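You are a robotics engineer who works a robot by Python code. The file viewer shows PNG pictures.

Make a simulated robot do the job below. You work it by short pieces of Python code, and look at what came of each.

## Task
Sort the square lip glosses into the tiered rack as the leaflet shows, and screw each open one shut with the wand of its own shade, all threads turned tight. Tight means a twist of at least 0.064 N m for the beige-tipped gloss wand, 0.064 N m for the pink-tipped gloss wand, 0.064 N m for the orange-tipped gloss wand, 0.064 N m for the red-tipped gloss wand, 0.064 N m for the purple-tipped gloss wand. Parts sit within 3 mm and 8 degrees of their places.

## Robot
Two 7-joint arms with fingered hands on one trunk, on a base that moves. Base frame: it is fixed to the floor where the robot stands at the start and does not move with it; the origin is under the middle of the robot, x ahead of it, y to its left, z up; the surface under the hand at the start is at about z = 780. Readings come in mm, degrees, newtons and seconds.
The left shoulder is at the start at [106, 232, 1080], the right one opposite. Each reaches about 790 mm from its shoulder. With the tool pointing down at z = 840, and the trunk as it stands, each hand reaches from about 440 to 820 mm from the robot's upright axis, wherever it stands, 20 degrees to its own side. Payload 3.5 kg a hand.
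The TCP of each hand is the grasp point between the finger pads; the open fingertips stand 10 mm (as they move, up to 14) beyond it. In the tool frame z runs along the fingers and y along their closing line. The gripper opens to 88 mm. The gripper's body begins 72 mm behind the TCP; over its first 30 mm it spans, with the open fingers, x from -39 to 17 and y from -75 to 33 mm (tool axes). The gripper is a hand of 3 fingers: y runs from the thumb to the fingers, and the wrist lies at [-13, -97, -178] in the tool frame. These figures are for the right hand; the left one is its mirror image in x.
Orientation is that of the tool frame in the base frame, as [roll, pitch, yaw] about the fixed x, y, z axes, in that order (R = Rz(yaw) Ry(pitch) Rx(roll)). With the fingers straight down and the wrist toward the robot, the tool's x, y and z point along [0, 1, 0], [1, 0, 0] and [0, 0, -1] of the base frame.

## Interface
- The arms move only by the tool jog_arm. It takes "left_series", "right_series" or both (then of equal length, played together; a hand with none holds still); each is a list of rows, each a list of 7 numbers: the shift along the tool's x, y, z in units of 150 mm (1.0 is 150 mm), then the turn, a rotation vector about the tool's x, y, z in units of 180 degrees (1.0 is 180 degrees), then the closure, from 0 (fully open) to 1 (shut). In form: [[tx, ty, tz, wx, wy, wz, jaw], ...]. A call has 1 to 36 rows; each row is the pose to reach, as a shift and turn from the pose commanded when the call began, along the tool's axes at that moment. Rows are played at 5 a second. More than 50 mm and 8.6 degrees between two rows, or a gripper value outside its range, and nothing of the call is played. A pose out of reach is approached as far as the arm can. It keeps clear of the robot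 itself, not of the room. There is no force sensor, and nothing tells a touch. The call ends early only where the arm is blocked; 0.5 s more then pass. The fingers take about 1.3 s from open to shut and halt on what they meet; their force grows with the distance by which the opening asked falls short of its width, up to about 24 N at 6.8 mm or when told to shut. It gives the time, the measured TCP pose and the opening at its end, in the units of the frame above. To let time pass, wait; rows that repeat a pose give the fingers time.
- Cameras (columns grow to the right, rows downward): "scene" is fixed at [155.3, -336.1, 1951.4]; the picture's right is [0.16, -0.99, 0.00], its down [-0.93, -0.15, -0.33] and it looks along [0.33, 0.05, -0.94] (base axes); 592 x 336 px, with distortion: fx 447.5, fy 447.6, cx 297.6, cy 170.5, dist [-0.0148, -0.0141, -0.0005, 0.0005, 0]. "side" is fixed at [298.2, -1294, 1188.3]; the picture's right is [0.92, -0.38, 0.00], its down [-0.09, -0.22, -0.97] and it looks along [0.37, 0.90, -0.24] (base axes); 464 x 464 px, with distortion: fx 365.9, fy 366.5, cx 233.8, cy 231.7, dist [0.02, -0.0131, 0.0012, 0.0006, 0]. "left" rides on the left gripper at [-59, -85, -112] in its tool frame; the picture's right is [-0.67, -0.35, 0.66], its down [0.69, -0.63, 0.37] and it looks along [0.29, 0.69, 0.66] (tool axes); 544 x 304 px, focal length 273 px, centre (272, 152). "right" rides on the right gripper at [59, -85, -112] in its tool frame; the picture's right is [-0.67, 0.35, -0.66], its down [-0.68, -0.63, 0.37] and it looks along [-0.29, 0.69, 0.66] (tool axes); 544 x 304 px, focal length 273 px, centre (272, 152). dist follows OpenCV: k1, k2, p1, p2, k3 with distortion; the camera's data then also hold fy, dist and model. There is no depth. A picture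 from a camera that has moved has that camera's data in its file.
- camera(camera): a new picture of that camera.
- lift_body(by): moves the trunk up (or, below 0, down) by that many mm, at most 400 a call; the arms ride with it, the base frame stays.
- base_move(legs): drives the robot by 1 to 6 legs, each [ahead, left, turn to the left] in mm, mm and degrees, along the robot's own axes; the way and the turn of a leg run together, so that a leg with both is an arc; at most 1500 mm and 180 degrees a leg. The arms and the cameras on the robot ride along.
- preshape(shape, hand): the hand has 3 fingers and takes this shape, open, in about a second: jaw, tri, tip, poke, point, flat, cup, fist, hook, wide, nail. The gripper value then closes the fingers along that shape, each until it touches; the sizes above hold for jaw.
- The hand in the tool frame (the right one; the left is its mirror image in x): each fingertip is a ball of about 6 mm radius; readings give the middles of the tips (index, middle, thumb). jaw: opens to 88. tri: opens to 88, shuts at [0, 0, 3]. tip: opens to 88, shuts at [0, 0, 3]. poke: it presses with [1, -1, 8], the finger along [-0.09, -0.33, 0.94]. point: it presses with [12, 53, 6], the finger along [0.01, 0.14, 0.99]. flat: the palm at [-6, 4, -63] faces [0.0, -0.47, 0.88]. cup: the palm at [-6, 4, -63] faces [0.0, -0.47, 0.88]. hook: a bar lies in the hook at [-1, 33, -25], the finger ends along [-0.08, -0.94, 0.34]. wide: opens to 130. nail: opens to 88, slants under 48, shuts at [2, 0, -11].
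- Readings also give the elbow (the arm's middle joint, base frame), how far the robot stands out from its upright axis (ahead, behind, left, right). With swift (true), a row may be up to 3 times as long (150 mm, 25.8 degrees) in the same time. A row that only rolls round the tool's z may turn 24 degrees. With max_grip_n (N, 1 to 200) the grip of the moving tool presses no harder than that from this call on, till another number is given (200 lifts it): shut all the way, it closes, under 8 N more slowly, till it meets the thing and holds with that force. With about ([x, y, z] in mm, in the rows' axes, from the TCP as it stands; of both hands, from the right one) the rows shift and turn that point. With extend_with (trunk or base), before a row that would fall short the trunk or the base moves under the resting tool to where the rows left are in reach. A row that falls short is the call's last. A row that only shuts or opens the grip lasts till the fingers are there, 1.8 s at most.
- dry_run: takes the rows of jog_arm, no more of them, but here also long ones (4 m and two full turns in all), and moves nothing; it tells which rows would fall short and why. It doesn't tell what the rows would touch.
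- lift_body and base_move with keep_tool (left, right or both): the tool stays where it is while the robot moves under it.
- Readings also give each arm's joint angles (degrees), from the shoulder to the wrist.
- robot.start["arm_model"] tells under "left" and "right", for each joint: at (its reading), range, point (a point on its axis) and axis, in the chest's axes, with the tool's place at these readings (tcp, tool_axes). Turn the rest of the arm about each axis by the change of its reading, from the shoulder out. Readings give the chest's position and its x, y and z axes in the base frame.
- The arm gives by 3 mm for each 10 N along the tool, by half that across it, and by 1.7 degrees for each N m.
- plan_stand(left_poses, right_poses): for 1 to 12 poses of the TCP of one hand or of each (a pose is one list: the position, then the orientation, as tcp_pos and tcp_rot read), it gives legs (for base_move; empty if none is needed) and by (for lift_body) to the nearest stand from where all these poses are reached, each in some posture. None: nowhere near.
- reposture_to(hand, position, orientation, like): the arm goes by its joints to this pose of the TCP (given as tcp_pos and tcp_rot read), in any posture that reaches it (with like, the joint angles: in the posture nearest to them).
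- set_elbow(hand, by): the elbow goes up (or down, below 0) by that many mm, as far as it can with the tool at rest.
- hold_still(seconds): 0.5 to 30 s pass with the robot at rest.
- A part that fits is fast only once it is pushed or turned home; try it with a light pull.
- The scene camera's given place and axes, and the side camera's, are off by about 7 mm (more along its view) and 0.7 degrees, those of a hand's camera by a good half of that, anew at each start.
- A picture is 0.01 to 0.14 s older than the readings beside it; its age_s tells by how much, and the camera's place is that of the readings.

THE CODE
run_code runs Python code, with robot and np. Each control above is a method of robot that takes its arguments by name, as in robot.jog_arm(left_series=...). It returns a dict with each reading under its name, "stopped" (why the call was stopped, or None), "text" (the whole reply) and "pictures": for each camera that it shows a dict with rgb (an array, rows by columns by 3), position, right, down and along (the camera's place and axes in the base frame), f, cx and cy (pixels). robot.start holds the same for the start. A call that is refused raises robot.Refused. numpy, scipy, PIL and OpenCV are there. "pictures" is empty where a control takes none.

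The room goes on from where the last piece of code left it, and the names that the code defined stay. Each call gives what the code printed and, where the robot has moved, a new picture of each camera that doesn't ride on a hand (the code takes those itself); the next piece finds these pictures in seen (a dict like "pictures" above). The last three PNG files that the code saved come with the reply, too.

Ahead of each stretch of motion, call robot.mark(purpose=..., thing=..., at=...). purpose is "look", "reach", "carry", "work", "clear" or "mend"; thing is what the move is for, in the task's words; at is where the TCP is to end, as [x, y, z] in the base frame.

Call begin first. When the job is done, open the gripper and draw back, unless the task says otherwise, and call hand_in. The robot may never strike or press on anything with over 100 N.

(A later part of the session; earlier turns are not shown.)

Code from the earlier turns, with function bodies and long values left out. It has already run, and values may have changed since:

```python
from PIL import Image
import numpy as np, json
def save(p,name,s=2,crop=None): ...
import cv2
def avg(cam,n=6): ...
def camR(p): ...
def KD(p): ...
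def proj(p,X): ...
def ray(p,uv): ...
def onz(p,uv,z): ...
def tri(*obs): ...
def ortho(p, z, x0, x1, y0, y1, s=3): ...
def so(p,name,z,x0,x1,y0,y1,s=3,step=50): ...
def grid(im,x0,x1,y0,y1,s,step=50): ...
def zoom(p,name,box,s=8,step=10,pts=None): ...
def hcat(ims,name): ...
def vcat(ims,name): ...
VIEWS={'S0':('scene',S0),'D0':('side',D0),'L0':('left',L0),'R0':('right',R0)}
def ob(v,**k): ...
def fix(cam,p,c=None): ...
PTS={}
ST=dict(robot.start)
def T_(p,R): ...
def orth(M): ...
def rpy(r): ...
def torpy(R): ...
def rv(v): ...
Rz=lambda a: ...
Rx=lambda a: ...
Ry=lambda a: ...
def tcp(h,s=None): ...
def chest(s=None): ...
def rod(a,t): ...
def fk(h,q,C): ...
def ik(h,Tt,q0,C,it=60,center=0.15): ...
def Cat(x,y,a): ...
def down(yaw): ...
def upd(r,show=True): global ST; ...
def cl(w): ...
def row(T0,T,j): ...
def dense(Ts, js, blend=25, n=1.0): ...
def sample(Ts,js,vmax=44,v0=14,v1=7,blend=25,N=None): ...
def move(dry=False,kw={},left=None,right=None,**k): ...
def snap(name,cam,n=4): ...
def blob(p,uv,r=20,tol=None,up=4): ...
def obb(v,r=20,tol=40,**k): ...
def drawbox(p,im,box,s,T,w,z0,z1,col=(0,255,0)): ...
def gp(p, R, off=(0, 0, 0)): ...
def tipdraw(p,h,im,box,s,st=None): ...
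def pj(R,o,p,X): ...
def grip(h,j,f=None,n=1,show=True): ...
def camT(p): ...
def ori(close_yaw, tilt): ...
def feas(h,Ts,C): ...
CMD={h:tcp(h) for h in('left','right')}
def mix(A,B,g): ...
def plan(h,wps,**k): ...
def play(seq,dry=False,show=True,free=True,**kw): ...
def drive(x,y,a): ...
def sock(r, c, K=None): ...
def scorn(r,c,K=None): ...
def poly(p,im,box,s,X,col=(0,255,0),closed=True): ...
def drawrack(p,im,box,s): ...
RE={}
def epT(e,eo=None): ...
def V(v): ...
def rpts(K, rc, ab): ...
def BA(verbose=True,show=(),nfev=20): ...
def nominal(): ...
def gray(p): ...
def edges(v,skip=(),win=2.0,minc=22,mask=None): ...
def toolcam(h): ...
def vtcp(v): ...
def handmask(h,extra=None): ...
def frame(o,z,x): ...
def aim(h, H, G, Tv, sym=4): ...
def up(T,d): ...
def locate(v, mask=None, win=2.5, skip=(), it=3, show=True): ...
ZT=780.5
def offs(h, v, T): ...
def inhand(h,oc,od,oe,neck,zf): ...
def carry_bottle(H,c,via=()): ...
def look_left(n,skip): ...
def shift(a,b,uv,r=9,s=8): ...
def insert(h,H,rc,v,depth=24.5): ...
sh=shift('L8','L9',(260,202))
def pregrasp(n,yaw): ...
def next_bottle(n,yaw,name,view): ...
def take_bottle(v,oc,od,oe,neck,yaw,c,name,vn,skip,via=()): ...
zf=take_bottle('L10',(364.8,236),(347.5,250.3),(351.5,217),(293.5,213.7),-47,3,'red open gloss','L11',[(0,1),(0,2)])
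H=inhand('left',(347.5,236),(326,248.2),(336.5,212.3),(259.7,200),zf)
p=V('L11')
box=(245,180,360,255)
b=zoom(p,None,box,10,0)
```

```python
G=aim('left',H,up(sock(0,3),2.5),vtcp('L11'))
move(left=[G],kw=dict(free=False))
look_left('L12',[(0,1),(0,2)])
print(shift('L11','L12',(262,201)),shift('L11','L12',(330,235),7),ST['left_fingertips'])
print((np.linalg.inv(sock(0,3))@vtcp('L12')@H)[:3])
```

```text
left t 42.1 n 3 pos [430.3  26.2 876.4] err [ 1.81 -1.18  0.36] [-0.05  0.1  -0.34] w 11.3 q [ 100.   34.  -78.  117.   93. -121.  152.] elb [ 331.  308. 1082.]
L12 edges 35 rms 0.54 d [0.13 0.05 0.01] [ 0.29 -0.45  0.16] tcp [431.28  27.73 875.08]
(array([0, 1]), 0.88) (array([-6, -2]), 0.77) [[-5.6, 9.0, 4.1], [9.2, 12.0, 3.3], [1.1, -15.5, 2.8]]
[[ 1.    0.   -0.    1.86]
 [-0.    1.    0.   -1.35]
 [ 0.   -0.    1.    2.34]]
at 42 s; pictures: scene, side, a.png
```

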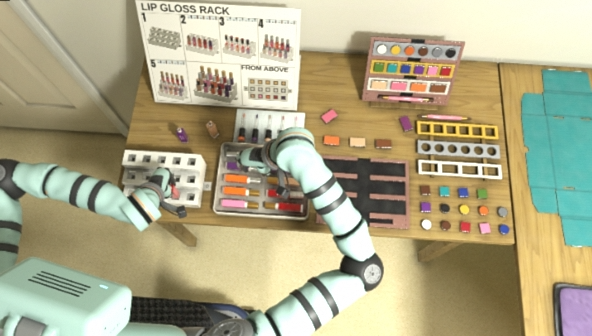

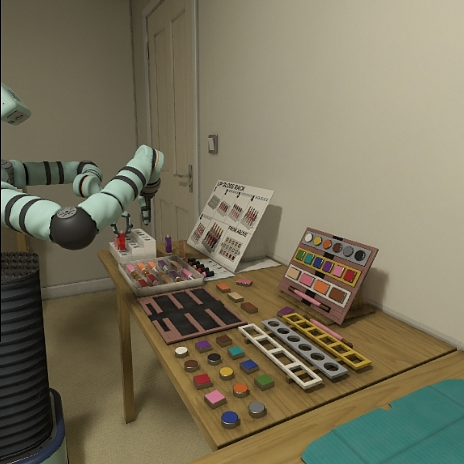

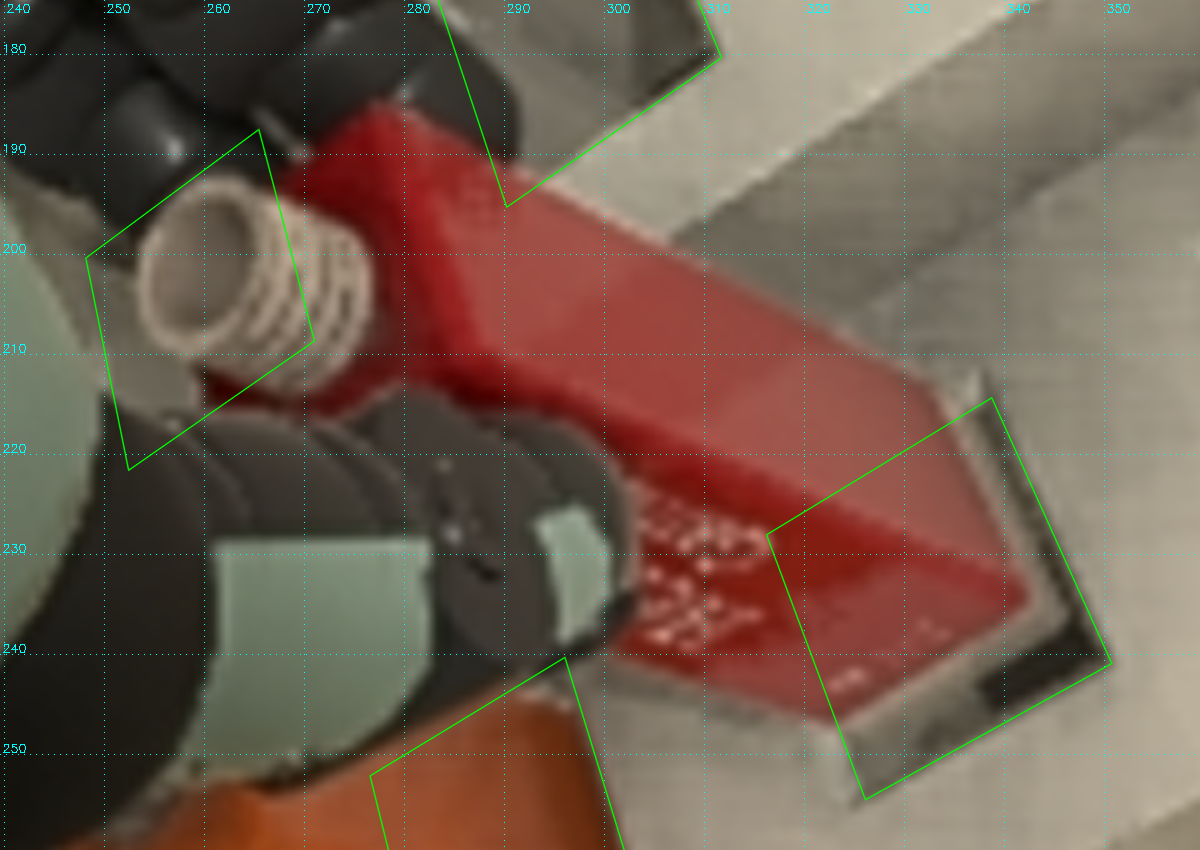

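```python
H=inhand('left',(346.3,237),(324.3,249),(335.2,213),(259.6,201.2),zf)
print((np.linalg.inv(sock(0,3))@vtcp('L12')@H)[:3])
insert('left',H,(0,3),'L12')
snap('L13','left');locate('L13',handmask('left'),skip=[(0,1),(0,2),(0,3)]);sh=shift('L12','L13',(262,201));print(sh,(np.linalg.inv(sock(0,3))@vtcp('L13')@H)[:3,3])
if np.abs(sh[0]).max()<=2:
    robot.mark(purpose='clear',thing='red open gloss',at=up(CMD['left'],40)[:3,3].tolist())
    grip('left',cl(29))
    next_bottle('nu',11,'purple open gloss','L14')
    T1=tcp('left');upd(robot.hold_still(seconds=0.5),False);snap('L14b','left');print(T1[:3,3],tcp('left')[:3,3],vtcp('L14')[:3,3],vtcp('L14b')[:3,3],shift('L14','L14b',(297,213)))
```

```text
foot [ 4.09 -3.9  58.57] neck [  1.19  -2.64 -14.73] sides 18.4 18.5 yaw -8.5
[[ 1.    0.01 -0.01  1.95]
 [-0.01  1.   -0.01 -0.07]
 [ 0.01  0.01  1.    2.31]]
left t 43.3 n 4 pos [429.2  27.  849. ] err [ 2.04 -1.02 -0.22] [-0.04 -0.15  0.02] w 12.0 q [  97.   34.  -80.  116.   89. -119.  153.] elb [ 330.  310. 1061.]
L13 edges 32 rms 0.5 d [ 0.07 -0.03  0.02] [-0.14 -0.05  0.01] tcp [430.45  28.23 848.94]
(array([-1,  0]), 0.89) [  0.58  -0.32 -23.82]
left w 28.9 [[-4.1, 19.9, 3.2], [8.9, 20.1, 2.5], [1.6, -21.6, 1.9]] [429.4  26.9 849. ] None
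left t 46.7 n 9 pos [602.1  51.6 872.9] err [-0.32 -2.01  0.9 ] [ 0.  -0.   0.2] w 37.1 q [ 95.  28. -67.  76.  77. -98. 104.] elb [ 338.  281. 1045.]
[602.1  51.6 872.9] [602.1  51.4 872.9] [604.02  52.36 873.66] [604.04  52.11 873.61] (array([0, 0]), 0.96)
at 47 s; pictures: scene, side, b.png
```

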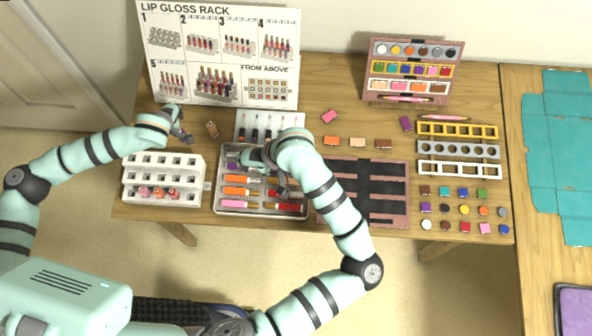

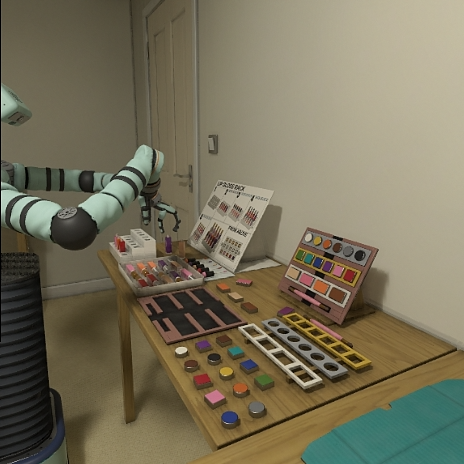

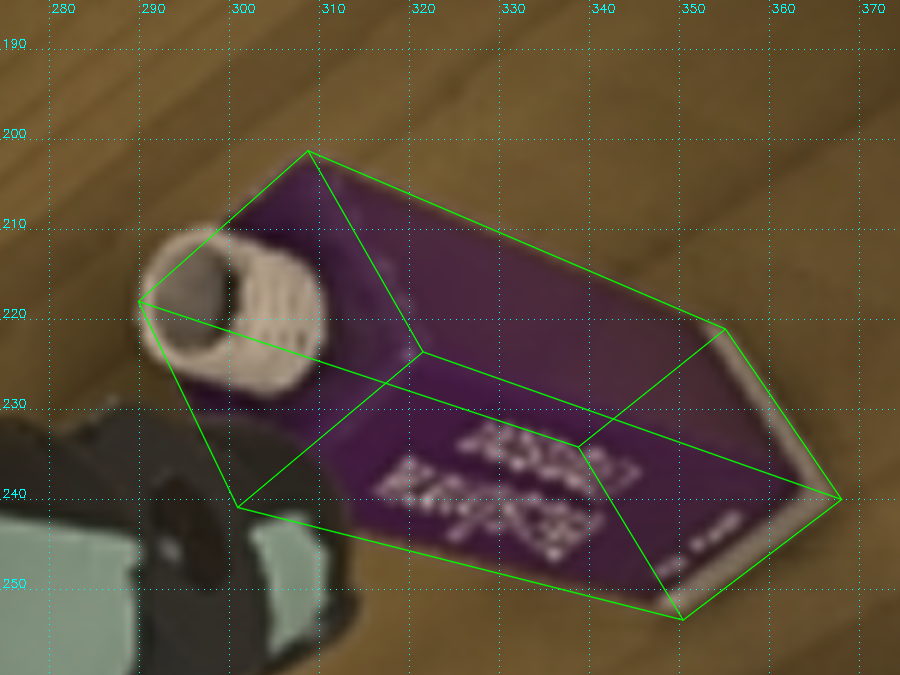

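```python
def take_bottle(v,oc,od,oe,neck,yaw,c,name,vn,skip,via=()):
    p=V(v);P=np.array([onz(p,u,ZT) for u in(od,oc,oe)]);d=np.diff(P,axis=0);N=onz(p,neck,ZT+73.5)
    ys=(np.degrees(np.arctan2(d[:,1],d[:,0]))-yaw+45)%90-45;cen=((P[0]+P[2])/2+N)/2;yaw+=ys.mean()
    print('base',(P[0]+P[2])/2,'neck',N,np.linalg.norm(d,axis=1),ys,yaw)
    G=offs('left',v,gp([cen[0],cen[1],ZT+58.5],down(yaw),(2,-1.5,0)))
    move(left=[(up(G,20),cl(32)),G],blend=6)
    grip('left',1.0,8)
    w=ST['left_grip_width']
    assert 10<w<19,w
    snap(vn+'g','left')
    H=frame([1.5,-2,58.5],[0,0,-1],[0,1,0])
    robot.mark(purpose='carry',thing=name,at=up(sock(0,c),33)[:3,3].tolist())
    move(left=carry_bottle(H,c,via))
    snap(vn,'left');locate(vn,handmask('left'),skip=skip)
    box=(245,180,360,255);print(ST['left_fingertips'])
    vcat([zoom(V(vn+'g'),None,box,8),drawrack(V(vn),zoom(V(vn),None,box,8),box,8)],'a.png')
    return vtcp(vn+'g')[2,3]-ZT
zf=take_bottle('L14b',(367.3,240),(349.8,253.5),(354.5,221),(296,217),11,4,'purple open gloss','L15',[(0,1),(0,2),(0,3)]);print(zf)
```

```text
base [600.85  55.45 780.5 ] neck [601.08  55.03 854.  ] [17.6  17.64] [ 0.34 -0.25] 11.046315186449263
left t 48.3 n 3 pos [602.4  55.2 839. ] err [1.28 0.64 1.38] [-0.07 -0.16  0.29] w 32.6 q [ 92.  27. -69.  75.  73. -94. 104.] elb [ 333.  281. 1027.]
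left w 15.8 [[-4.9, 13.3, 3.0], [8.8, 12.5, 3.8], [-0.9, -14.0, 1.8]] [602.4  55.3 839.1] None
left t 52.8 n 11 pos [432.3 -14.  880.1] err [-0.44 -2.2   0.6 ] [ 0.11 -0.09 -0.07] w 16.0 q [ 102.   29.  -76.  111.   92. -117.  142.] elb [ 339.  280. 1078.]
L15 edges 9 rms 0.3 d [0.17 0.07 0.01] [ 0.37 -1.15  0.02] tcp [433.21 -13.32 880.38]
[[-4.7, 12.1, 2.6], [8.8, 12.5, 3.8], [-1.0, -13.8, 2.0]]
57.58025435785498
at 53 s; pictures: scene, side, a.png
```

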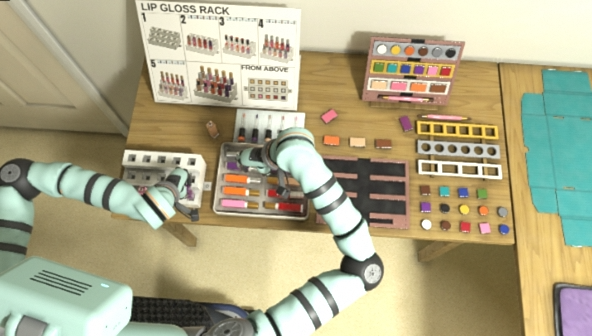

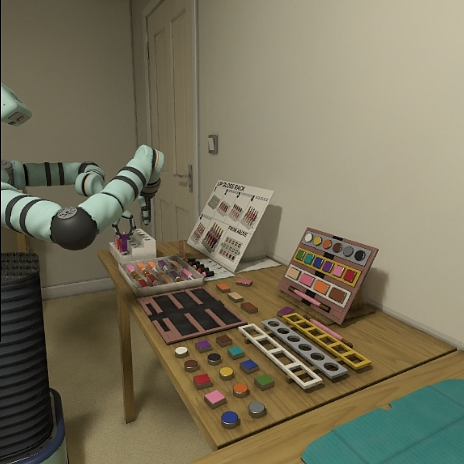

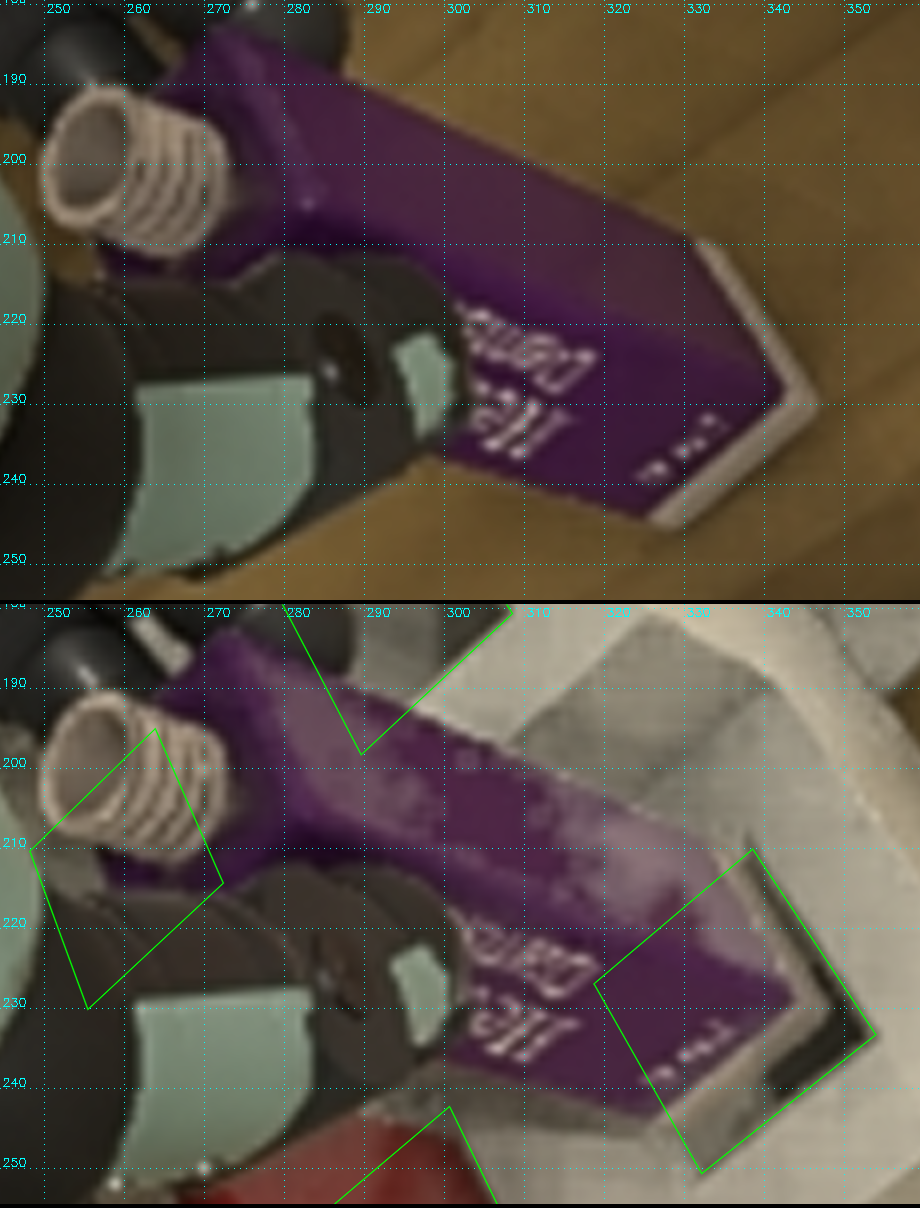

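```python
H=inhand('left',(347.8,229.6),(329.3,245.3),(333.8,208.8),(255,199),zf)
print((np.linalg.inv(sock(0,4))@vtcp('L15')@H)[:3])
p=snap('R11','right');locate('R11',handmask('right'),skip=[(0,1),(0,2),(0,3),(0,4)]);p=V('R11');box=(170,30,260,110);b=zoom(p,None,box,10);drawbox(p,b,box,10,vtcp('L15')@H,17.6,0,64.5);drawrack(p,b,box,10);Image.fromarray(b).save('a.png')
```

```text
foot [ 1.   -2.89 57.58] neck [  2.69  -0.18 -15.72] sides 18.1 17.2 yaw 1.3
[[ 1.   -0.02  0.04 -0.55]
 [ 0.02  1.    0.02 -2.04]
 [-0.04 -0.02  1.    8.79]]
R11 edges 37 rms 0.48 d [-0.05  0.02 -0.01] [0.11 0.15 0.05] tcp [ 480.05 -190.62  964.88]
at 53 s; pictures: a.png
```

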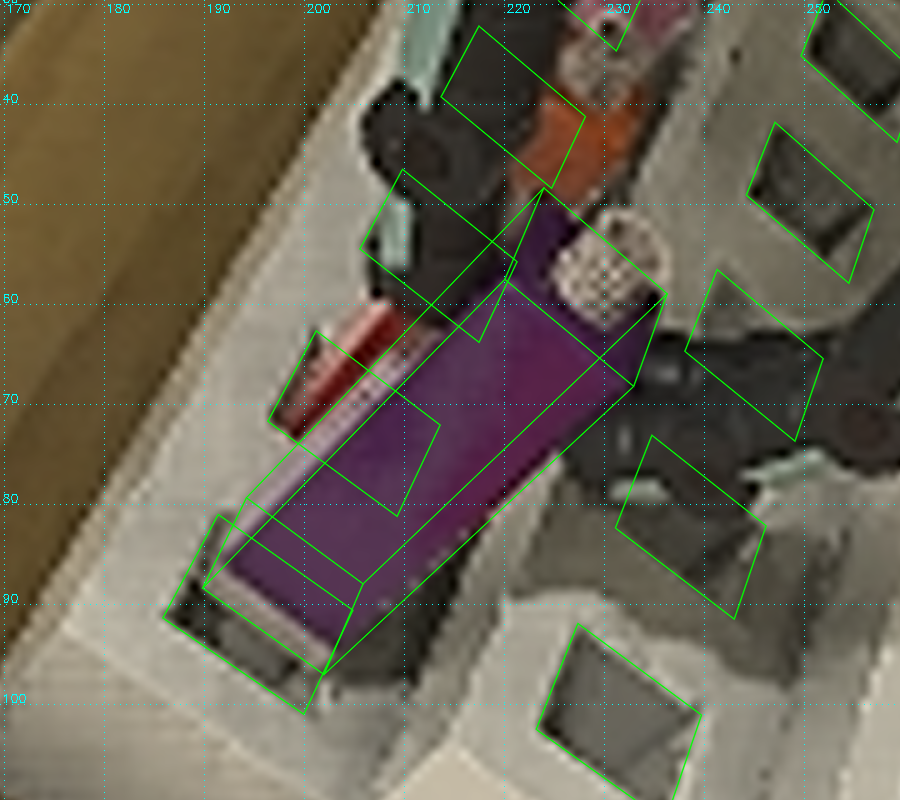

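```python
def insert(h,H,rc,v,depth=24.5,bias=(0,0,0)):
    G=up(aim(h,H,up(sock(*rc),2),vtcp(v)),bias)
    move(**{h:[G,up(G,-2-depth)]},vmax=10,v0=4,v1=4,blend=1,kw=dict(free=False))
insert('left',H,(0,4),'L15',bias=(-1,0,0))
snap('L16','left');locate('L16',handmask('left'),skip=[(0,1),(0,2),(0,3),(0,4)]);sh=shift('L15','L16',(258,200));print(sh,(np.linalg.inv(sock(0,4))@vtcp('L16')@H)[:3,3])
box=(245,180,360,255);Image.fromarray(drawrack(V('L16'),zoom(V('L16'),None,box,6,0),box,6)).save('a.png')
if np.abs(sh[0]).max()<=2:
    robot.mark(purpose='clear',thing='purple open gloss',at=up(CMD['left'],40)[:3,3].tolist())
    grip('left',cl(29))
    next_bottle('nb',58-90,'beige open gloss','L17')
```

```text
left t 54.4 n 5 pos [429.9 -10.8 847.3] err [-0.05  0.99  0.91] [-0.11 -0.18  0.07] w 15.7 q [  97.   27.  -79.  112.   85. -117.  142.] elb [ 339.  276. 1053.]
few edges 3
(array([1, 1]), 0.77) [  0.07   1.77 -23.94]
left w 29.0 [[-5.1, 19.7, 2.9], [8.3, 19.5, 3.0], [0.1, -20.6, 2.0]] [429.7 -10.7 847.4] None
left t 58.1 n 10 pos [633.7 -26.9 872.5] err [ 0.95 -0.64  0.5 ] [-0.08  0.05  0.2 ] w 37.8 q [ 94.  16. -57.  53.  82. -71.  37.] elb [ 339.  226. 1030.]
at 58 s; pictures: scene, side, a.png, b.png
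```

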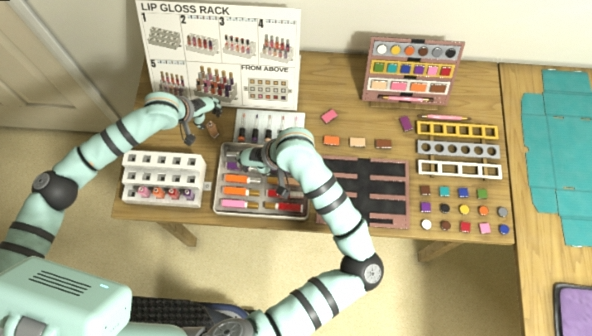

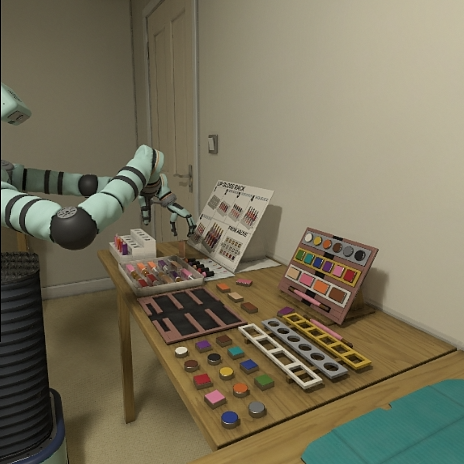

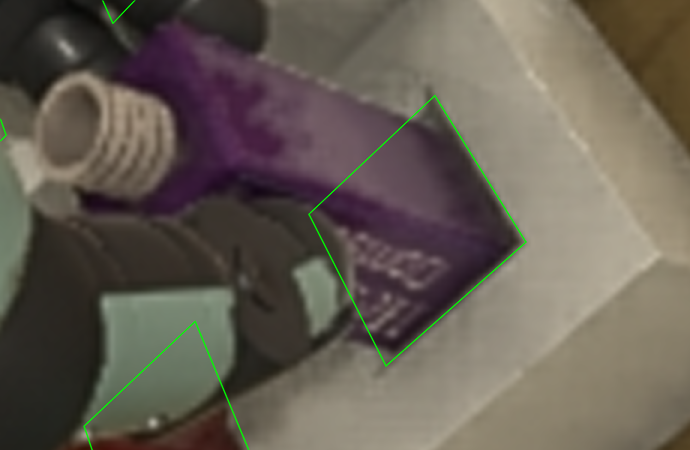

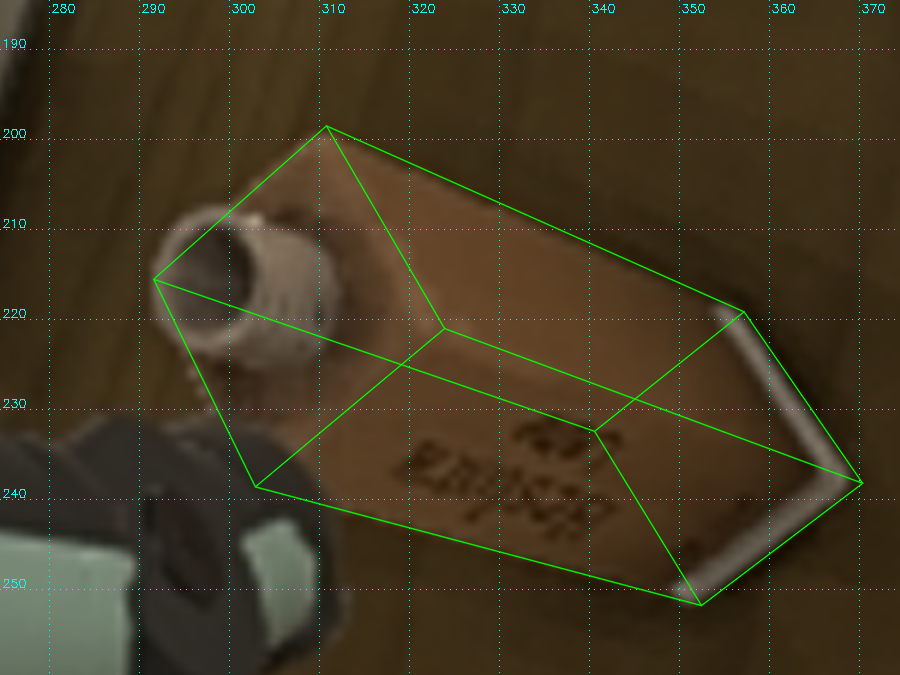

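```python
zf=take_bottle('L17',(369.3,238.3),(351.8,252),(356.2,218.7),(297.7,215.3),-32,0,'beige open gloss','L18',[(0,1),(0,2),(0,3),(0,4)]);print(zf)
save(V('L17'),'l.png',1.5)
```

```text
base [633.19 -23.6  780.5 ] neck [632.84 -23.49 854.  ] [17.43 17.97] [ 0.79 -0.83] -32.0216440850307
left t 59.3 n 3 pos [632.3 -25.  840.6] err [1.29 1.31 1.31] [ 0.02 -0.1  -0.2 ] w 32.1 q [ 92.  15. -58.  52.  79. -68.  35.] elb [ 332.  226. 1014.]
left w 15.5 [[-5.5, 12.5, 2.2], [9.1, 11.5, 2.8], [0.0, -13.6, 1.8]] [632.5 -24.9 840.7] None
left t 63.9 n 13 pos [417.7 146.8 878.8] err [ 0.52 -0.93 -0.7 ] [ 0.01 -0.1  -0.37] w 15.5 q [  88.   60.  -70.  132.   85. -108.  127.] elb [ 269.  434. 1072.]
L18 edges 57 rms 0.67 d [ 0.   -0.03 -0.04] [-0.4   0.18 -0.07] tcp [419.11 147.44 878.8 ]
[[-5.5, 12.5, 2.2], [9.1, 11.5, 2.8], [0.5, -12.6, 1.7]]
59.71610216614897
at 64 s; pictures: scene, side, a.png, l.png
```

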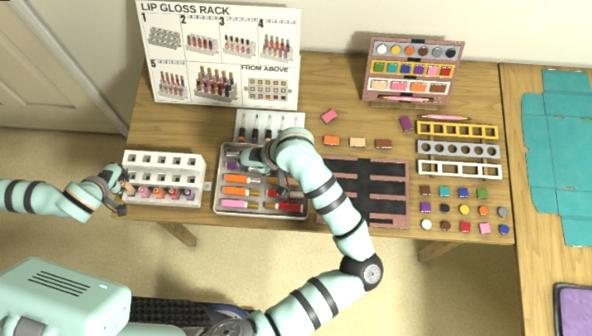

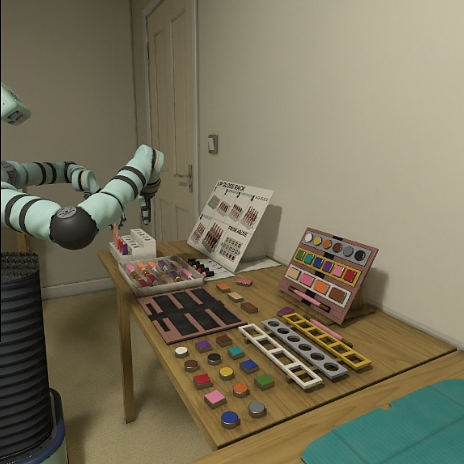

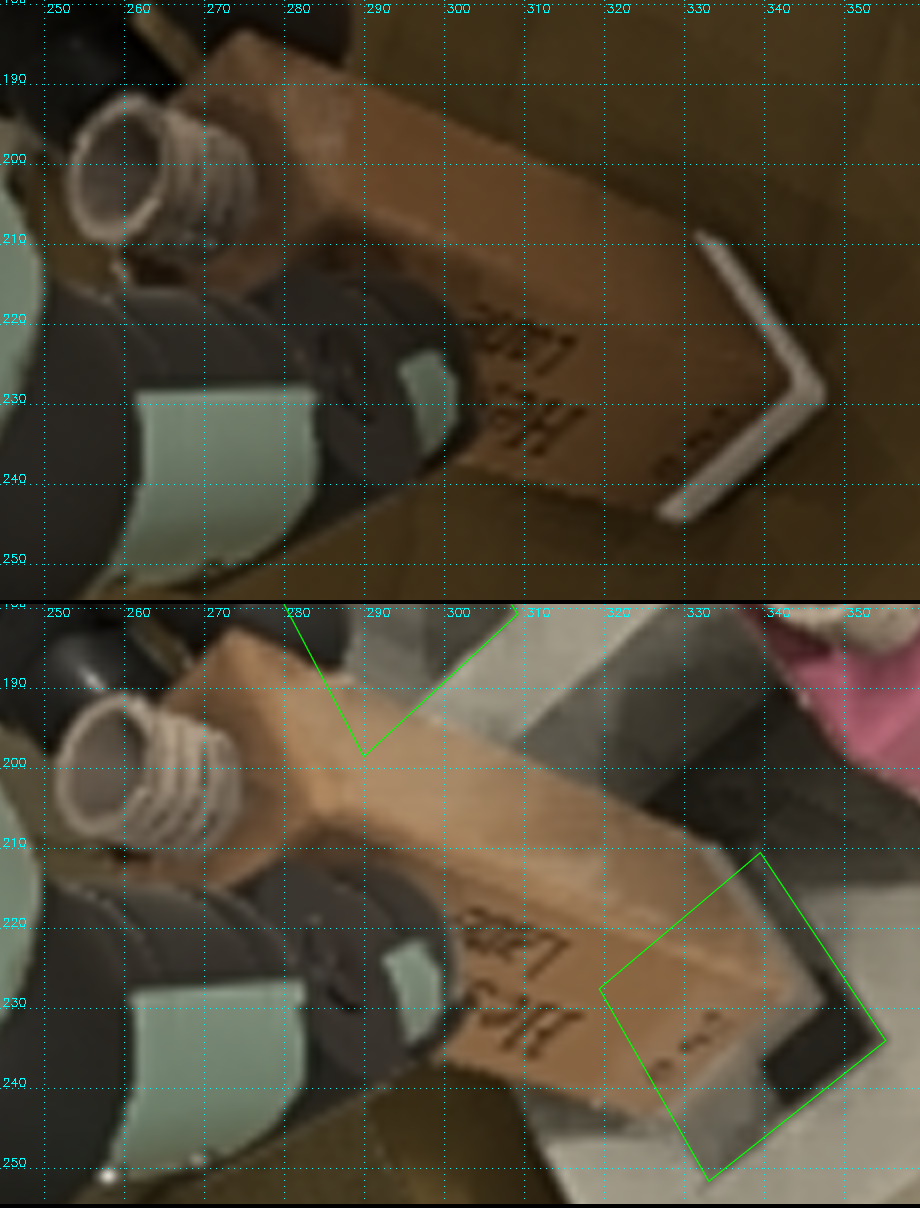

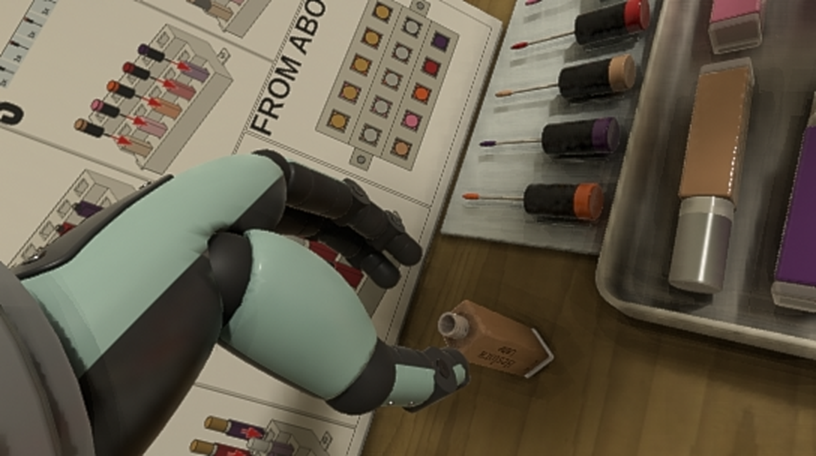

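```python
H=inhand('left',(347.5,228.8),(329.2,244.3),(333.8,208.5),(256.8,199.3),zf)
print((np.linalg.inv(sock(0,0))@vtcp('L18')@H)[:3])
insert('left',H,(0,0),'L18',bias=(-1,-.5,0))
snap('L19','left');locate('L19',handmask('left'),skip=[(0,i) for i in range(5)]);sh=shift('L18','L19',(259,200));print(sh,(np.linalg.inv(sock(0,0))@vtcp('L19')@H)[:3,3])
if np.abs(sh[0]).max()<=2:
    robot.mark(purpose='clear',thing='beige open gloss',at=up(CMD['left'],40)[:3,3].tolist())
    grip('left',cl(29))
snap('L20','left');locate('L20',handmask('left'),skip=[(0,i) for i in range(5)]);save(V('L20'),'l.png',1.7)
zoom(V('L17'),'a.png',(290,0,460,170),7)
```

```text
foot [ 1.58 -1.45 59.72] neck [  3.11   0.68 -13.58] sides 17.9 17.2 yaw 1.3
[[ 1.   -0.02  0.03  2.48]
 [ 0.02  1.    0.02 -0.55]
 [-0.03 -0.02  1.    5.08]]
left t 65.3 n 5 pos [413.  148.1 850.4] err [0.83 2.36 0.69] [-0.24 -0.05 -0.11] w 16.1 q [  85.   58.  -73.  134.   78. -108.  128.] elb [ 266.  433. 1048.]
L19 edges 42 rms 0.8 d [ 0.03  0.16 -0.25] [ 0.42 -0.88  0.67] tcp [413.49 148.48 849.02]
(array([-6, -1]), 0.75) [ -1.24   2.07 -24.69]
L20 edges 42 rms 0.79 d [ 0.03  0.16 -0.25] [ 0.43 -0.89  0.68] tcp [413.5  148.48 849.01]
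at 65 s; pictures: scene, side, l.png, a.png
```

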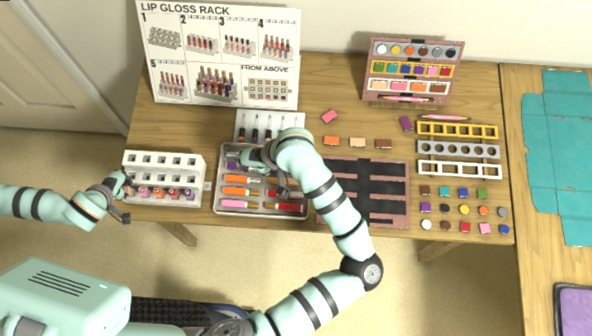

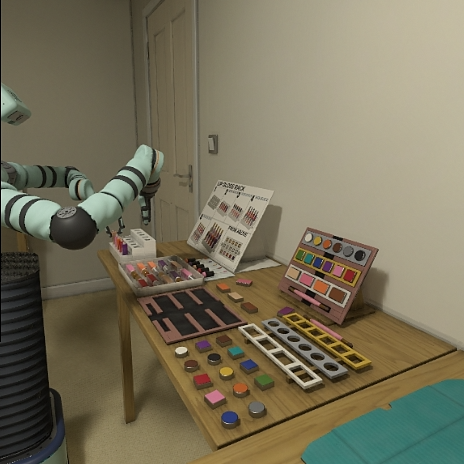

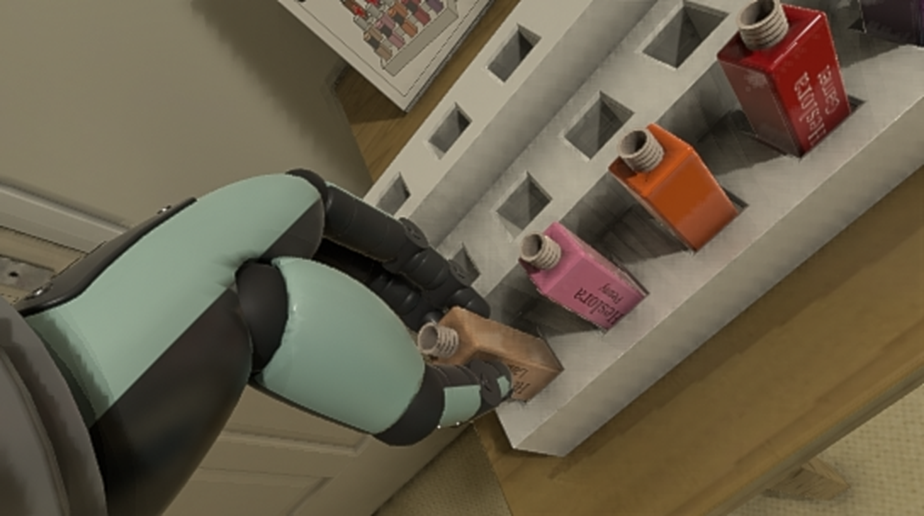

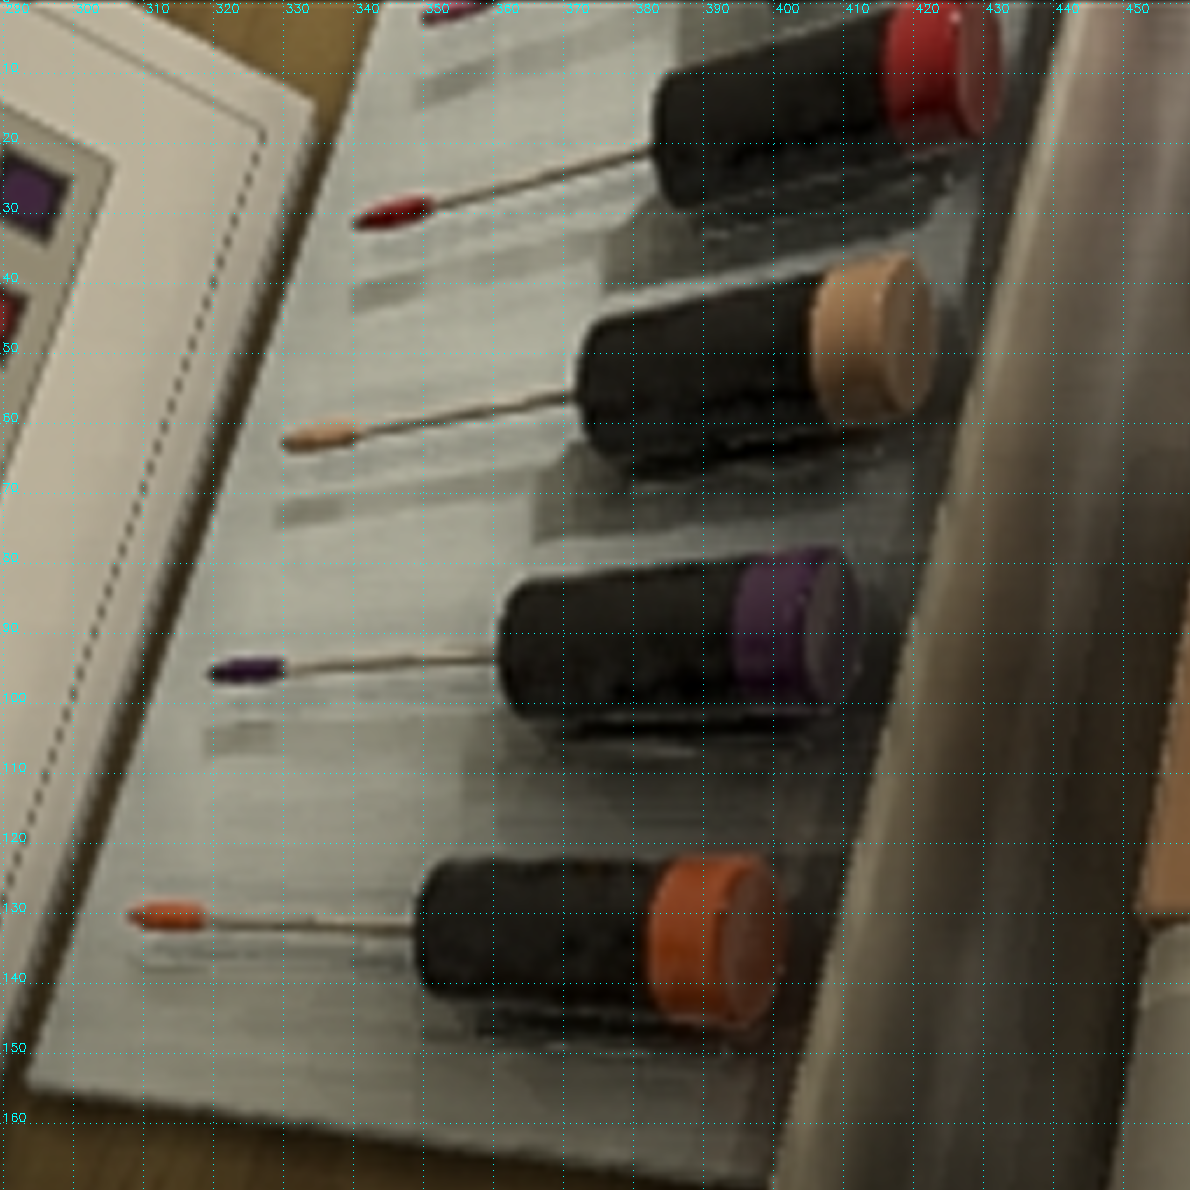

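```python
box=(245,180,345,255);hcat([zoom(V('L18'),None,box,7),drawrack(V('L19'),zoom(V('L19'),None,box,7),box,7)],'b.png')
ob('L17',to=(313.5,130.5),tu=(324.7,95.3),tb=(335.3,61.7),tr=(345.7,30.1),nb=(297.7,215.3),mat_bl=(292.8,155.3),lf_br=(334.6,14.5),eo=(397,135),eu=(409,91),eb=(419.5,48.5),er=(429,9))
ob('R0',eo=(78,80),eu=(101,97.7),eb=(123.5,115),er=(145,130))
ob('L14b',nu=(296,217));ob('L10',nr=(293.5,213.7))
for v in('L9','L12','L13','L16','L19','L20','R9','R11'): RE.pop(v,None)
BA(['L17','L14b','L10'],show=['to','tu','tb','tr','tp','eo','eu','eb','er','mat_bl'],nfev=8)
p=V('L17')
for n in 'oub':
    a=PTS['t'+n]-PTS['e'+n];print(n,np.linalg.norm(a),np.degrees(np.arctan2(a[1],a[0])))
print(onz(p,(307.6,130.3),PTS['to'][2]),onz(p,(352,122.5),PTS['to'][2]),onz(p,(352,141.5),PTS['to'][2]),onz(p,(380,122),PTS['to'][2]),onz(p,(380,143),PTS['to'][2]))
# tray rim: line seen in two views
for z in (795,800,805,810):
    print(z,[onz(p,u,z).round(1).tolist() for u in((441.5,0),(400,165))],[onz(V('R0'),u,z).round(1).tolist() for u in((60,71),(170,156.5))],[onz(V('L0'),u,z).round(1).tolist() for u in((478,124),(543,66))])
```

```text
L10 d [-0.01  0.1  -0.02] [ 0.7  0.1 -0.1] rms 0.12 []
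L14b d [-0.05 -0.01  0.01] [-0.1  0.3 -0.1] rms 0.06 []
L17 d [-0.04  0.03 -0.05] [ 0.1 -0.1  0.6] rms 0.16 []
left [-0.01 -0.39 -0.07] [ 2.26 -0.62 -2.62]
right [0.29 0.24 0.02] [-0.89  1.93 -4.3 ]
{'x': 464.98, 'y': 73.44, 'yaw': 5.54, 'py': 40.02, 'px': 41.98, 'z0': 813.89, 'dz': 22.1, 'w': 20.4} {0: array([-1.88,  0.02,  0.01]), 1: array([-0.74, -0.79,  0.14])}
to [699.47 -97.83 796.03]
tu [ 703.89 -135.67  795.41]
tb [ 706.84 -172.58  796.46]
tr [ 710.51 -210.68  796.11]
tp [ 714.32 -248.71  794.95]
eo [ 622.72 -105.26  793.63]
eu [ 626.2  -142.73  792.97]
eb [ 630.58 -181.75  792.21]
er [ 634.86 -220.04  792.64]
mat_bl [722.81 -71.96 784.91]
o 77.14013436014773 5.533161090556279
u 78.05091554642594 5.196248255077351
b 76.92327459931009 6.857338094783707
[706.7  -97.12 796.03] [ 662.25 -110.2   796.03] [655.4  -93.49 796.03] [ 637.94 -113.2   796.03] [631.71 -96.06 796.03]
795 [[625.9, -224.2, 795.0], [612.2, -82.7, 795.0]] [[614.7, -83.6, 795.0], [628.1, -277.9, 795.0]] [[612.2, -80.4, 795.0], [617.7, -176.7, 795.0]]
800 [[623.3, -219.2, 800.0], [610.0, -81.3, 800.0]] [[611.8, -85.7, 800.0], [625.0, -277.7, 800.0]] [[610.0, -79.1, 800.0], [615.4, -174.2, 800.0]]
805 [[620.8, -214.1, 805.0], [607.8, -80.0, 805.0]] [[608.9, -87.8, 805.0], [621.9, -277.4, 805.0]] [[607.7, -77.9, 805.0], [613.1, -171.8, 805.0]]
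810 [[618.2, -209.0, 810.0], [605.6, -78.7, 810.0]] [[606.0, -89.9, 810.0], [618.8, -277.2, 810.0]] [[605.5, -76.6, 810.0], [610.8, -169.3, 810.0]]
at 65 s; pictures: b.png
```

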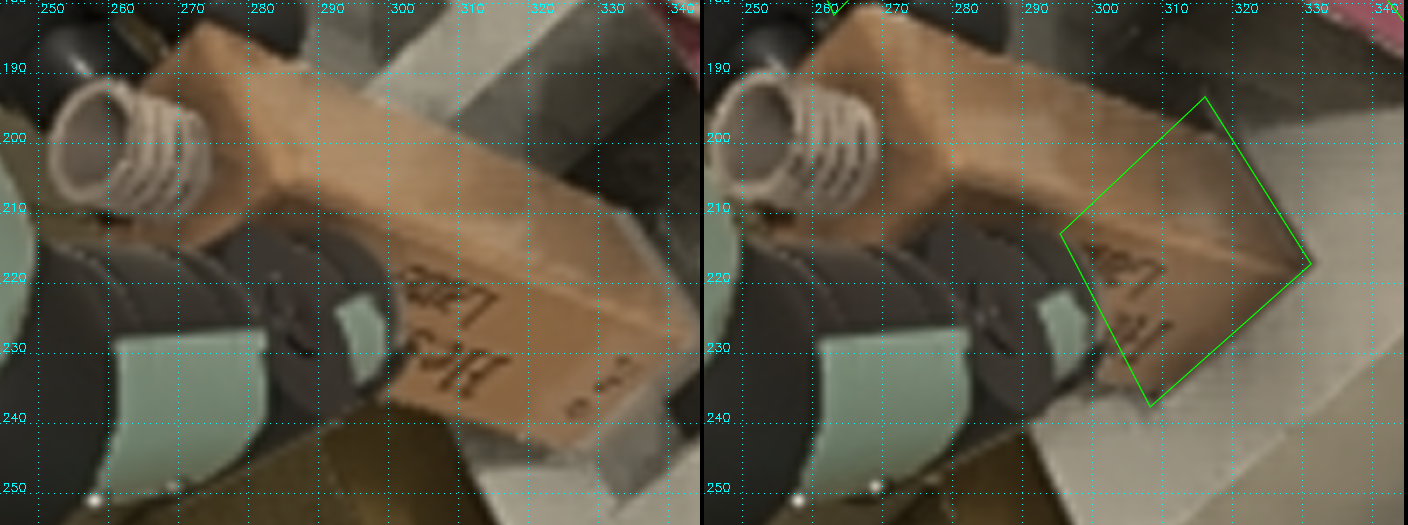

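```python
robot.mark(purpose='clear',thing='beige open gloss',at=[437,220,885])
grip('left',cl(29))
snap('L21','left');a=zoom(V('L21'),None,(235,170,345,255),6)
TILT=25
def wait_pose(c): return T_(sock(0,c)[:3,3]*[1,1,0]+[20,72,888 if c==0 else 925],down(-45))
def wand_grasp(E,ang,z=793.5):
    d=Rz(ang)@np.array([1,0,0.]);P=np.array([E[0],E[1],z+1.0])+17*d
    return gp(P,down(ang+90)@Ry(-TILT),(-2,-1.5,3))
G=wand_grasp(PTS['eb'],5.8)
T=CMD['left']
wl=[up(T,38),(up(wait_pose(0),[-5,-25,5]),cl(34)),wait_pose(0)]
wr=[(up(G,[-40,0,90]),cl(30)),up(G,28)]
r=move(left=wl,right=wr,dry=True)
if 'every row' in r['text']:
    robot.mark(purpose='reach',thing='beige-tipped gloss wand',at=G[:3,3].tolist())
    move(left=wl,right=wr)
    snap('L22','left');locate('L22',handmask('left'),skip=[(0,i) for i in range(5)]);save(V('L22'),'l.png',2)
    p=snap('R12','right');box=(150,130,350,304);b=zoom(p,None,box,5);poly(p,b,box,5,[PTS['eb'],PTS['tb']]);hcat([a,b],'a.png')
```

```text
left w 29.7 [[-5.0, 20.2, 3.2], [10.2, 20.0, 2.4], [0.5, -21.4, 1.7]] [412.8 148.1 850.1] None
11 rows; every row is in reach
left fingertips at the last pose, as now bent (base frame): [[446.0, 205.0, 885.0], [457.0, 215.0, 885.0], [421.0, 237.0, 886.0]]
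right fingertips at the last pose, as now bent (base frame): [[640.0, -158.0, 818.0], [652.0, -157.0, 825.0], [648.0, -203.0, 822.0]]
left t 70.1 n 11 pos [436.3 223.6 887.7] err [ 0.84  2.55 -0.3 ] [ 0.   -0.14  0.1 ] w 33.1 q [ 72.  80. -54. 120. 101. -61.  25.] elb [ 172.  508. 1071.]
right t 70.1 n 11 pos [ 643.6 -179.4  823.5] err [-0.68 -0.55 -0.87] [ 0.06  0.31 -0.16] w 31.2 q [ 58.  40. -12.  70. 104. -93. -55.] elb [ 319. -355.  921.]
L22 edges 62 rms 0.55 d [-0.02  0.07  0.19] [ 0.32 -0.64  0.45] tcp [437.16 223.59 886.74]
at 70 s; pictures: scene, side, l.png, a.png
```

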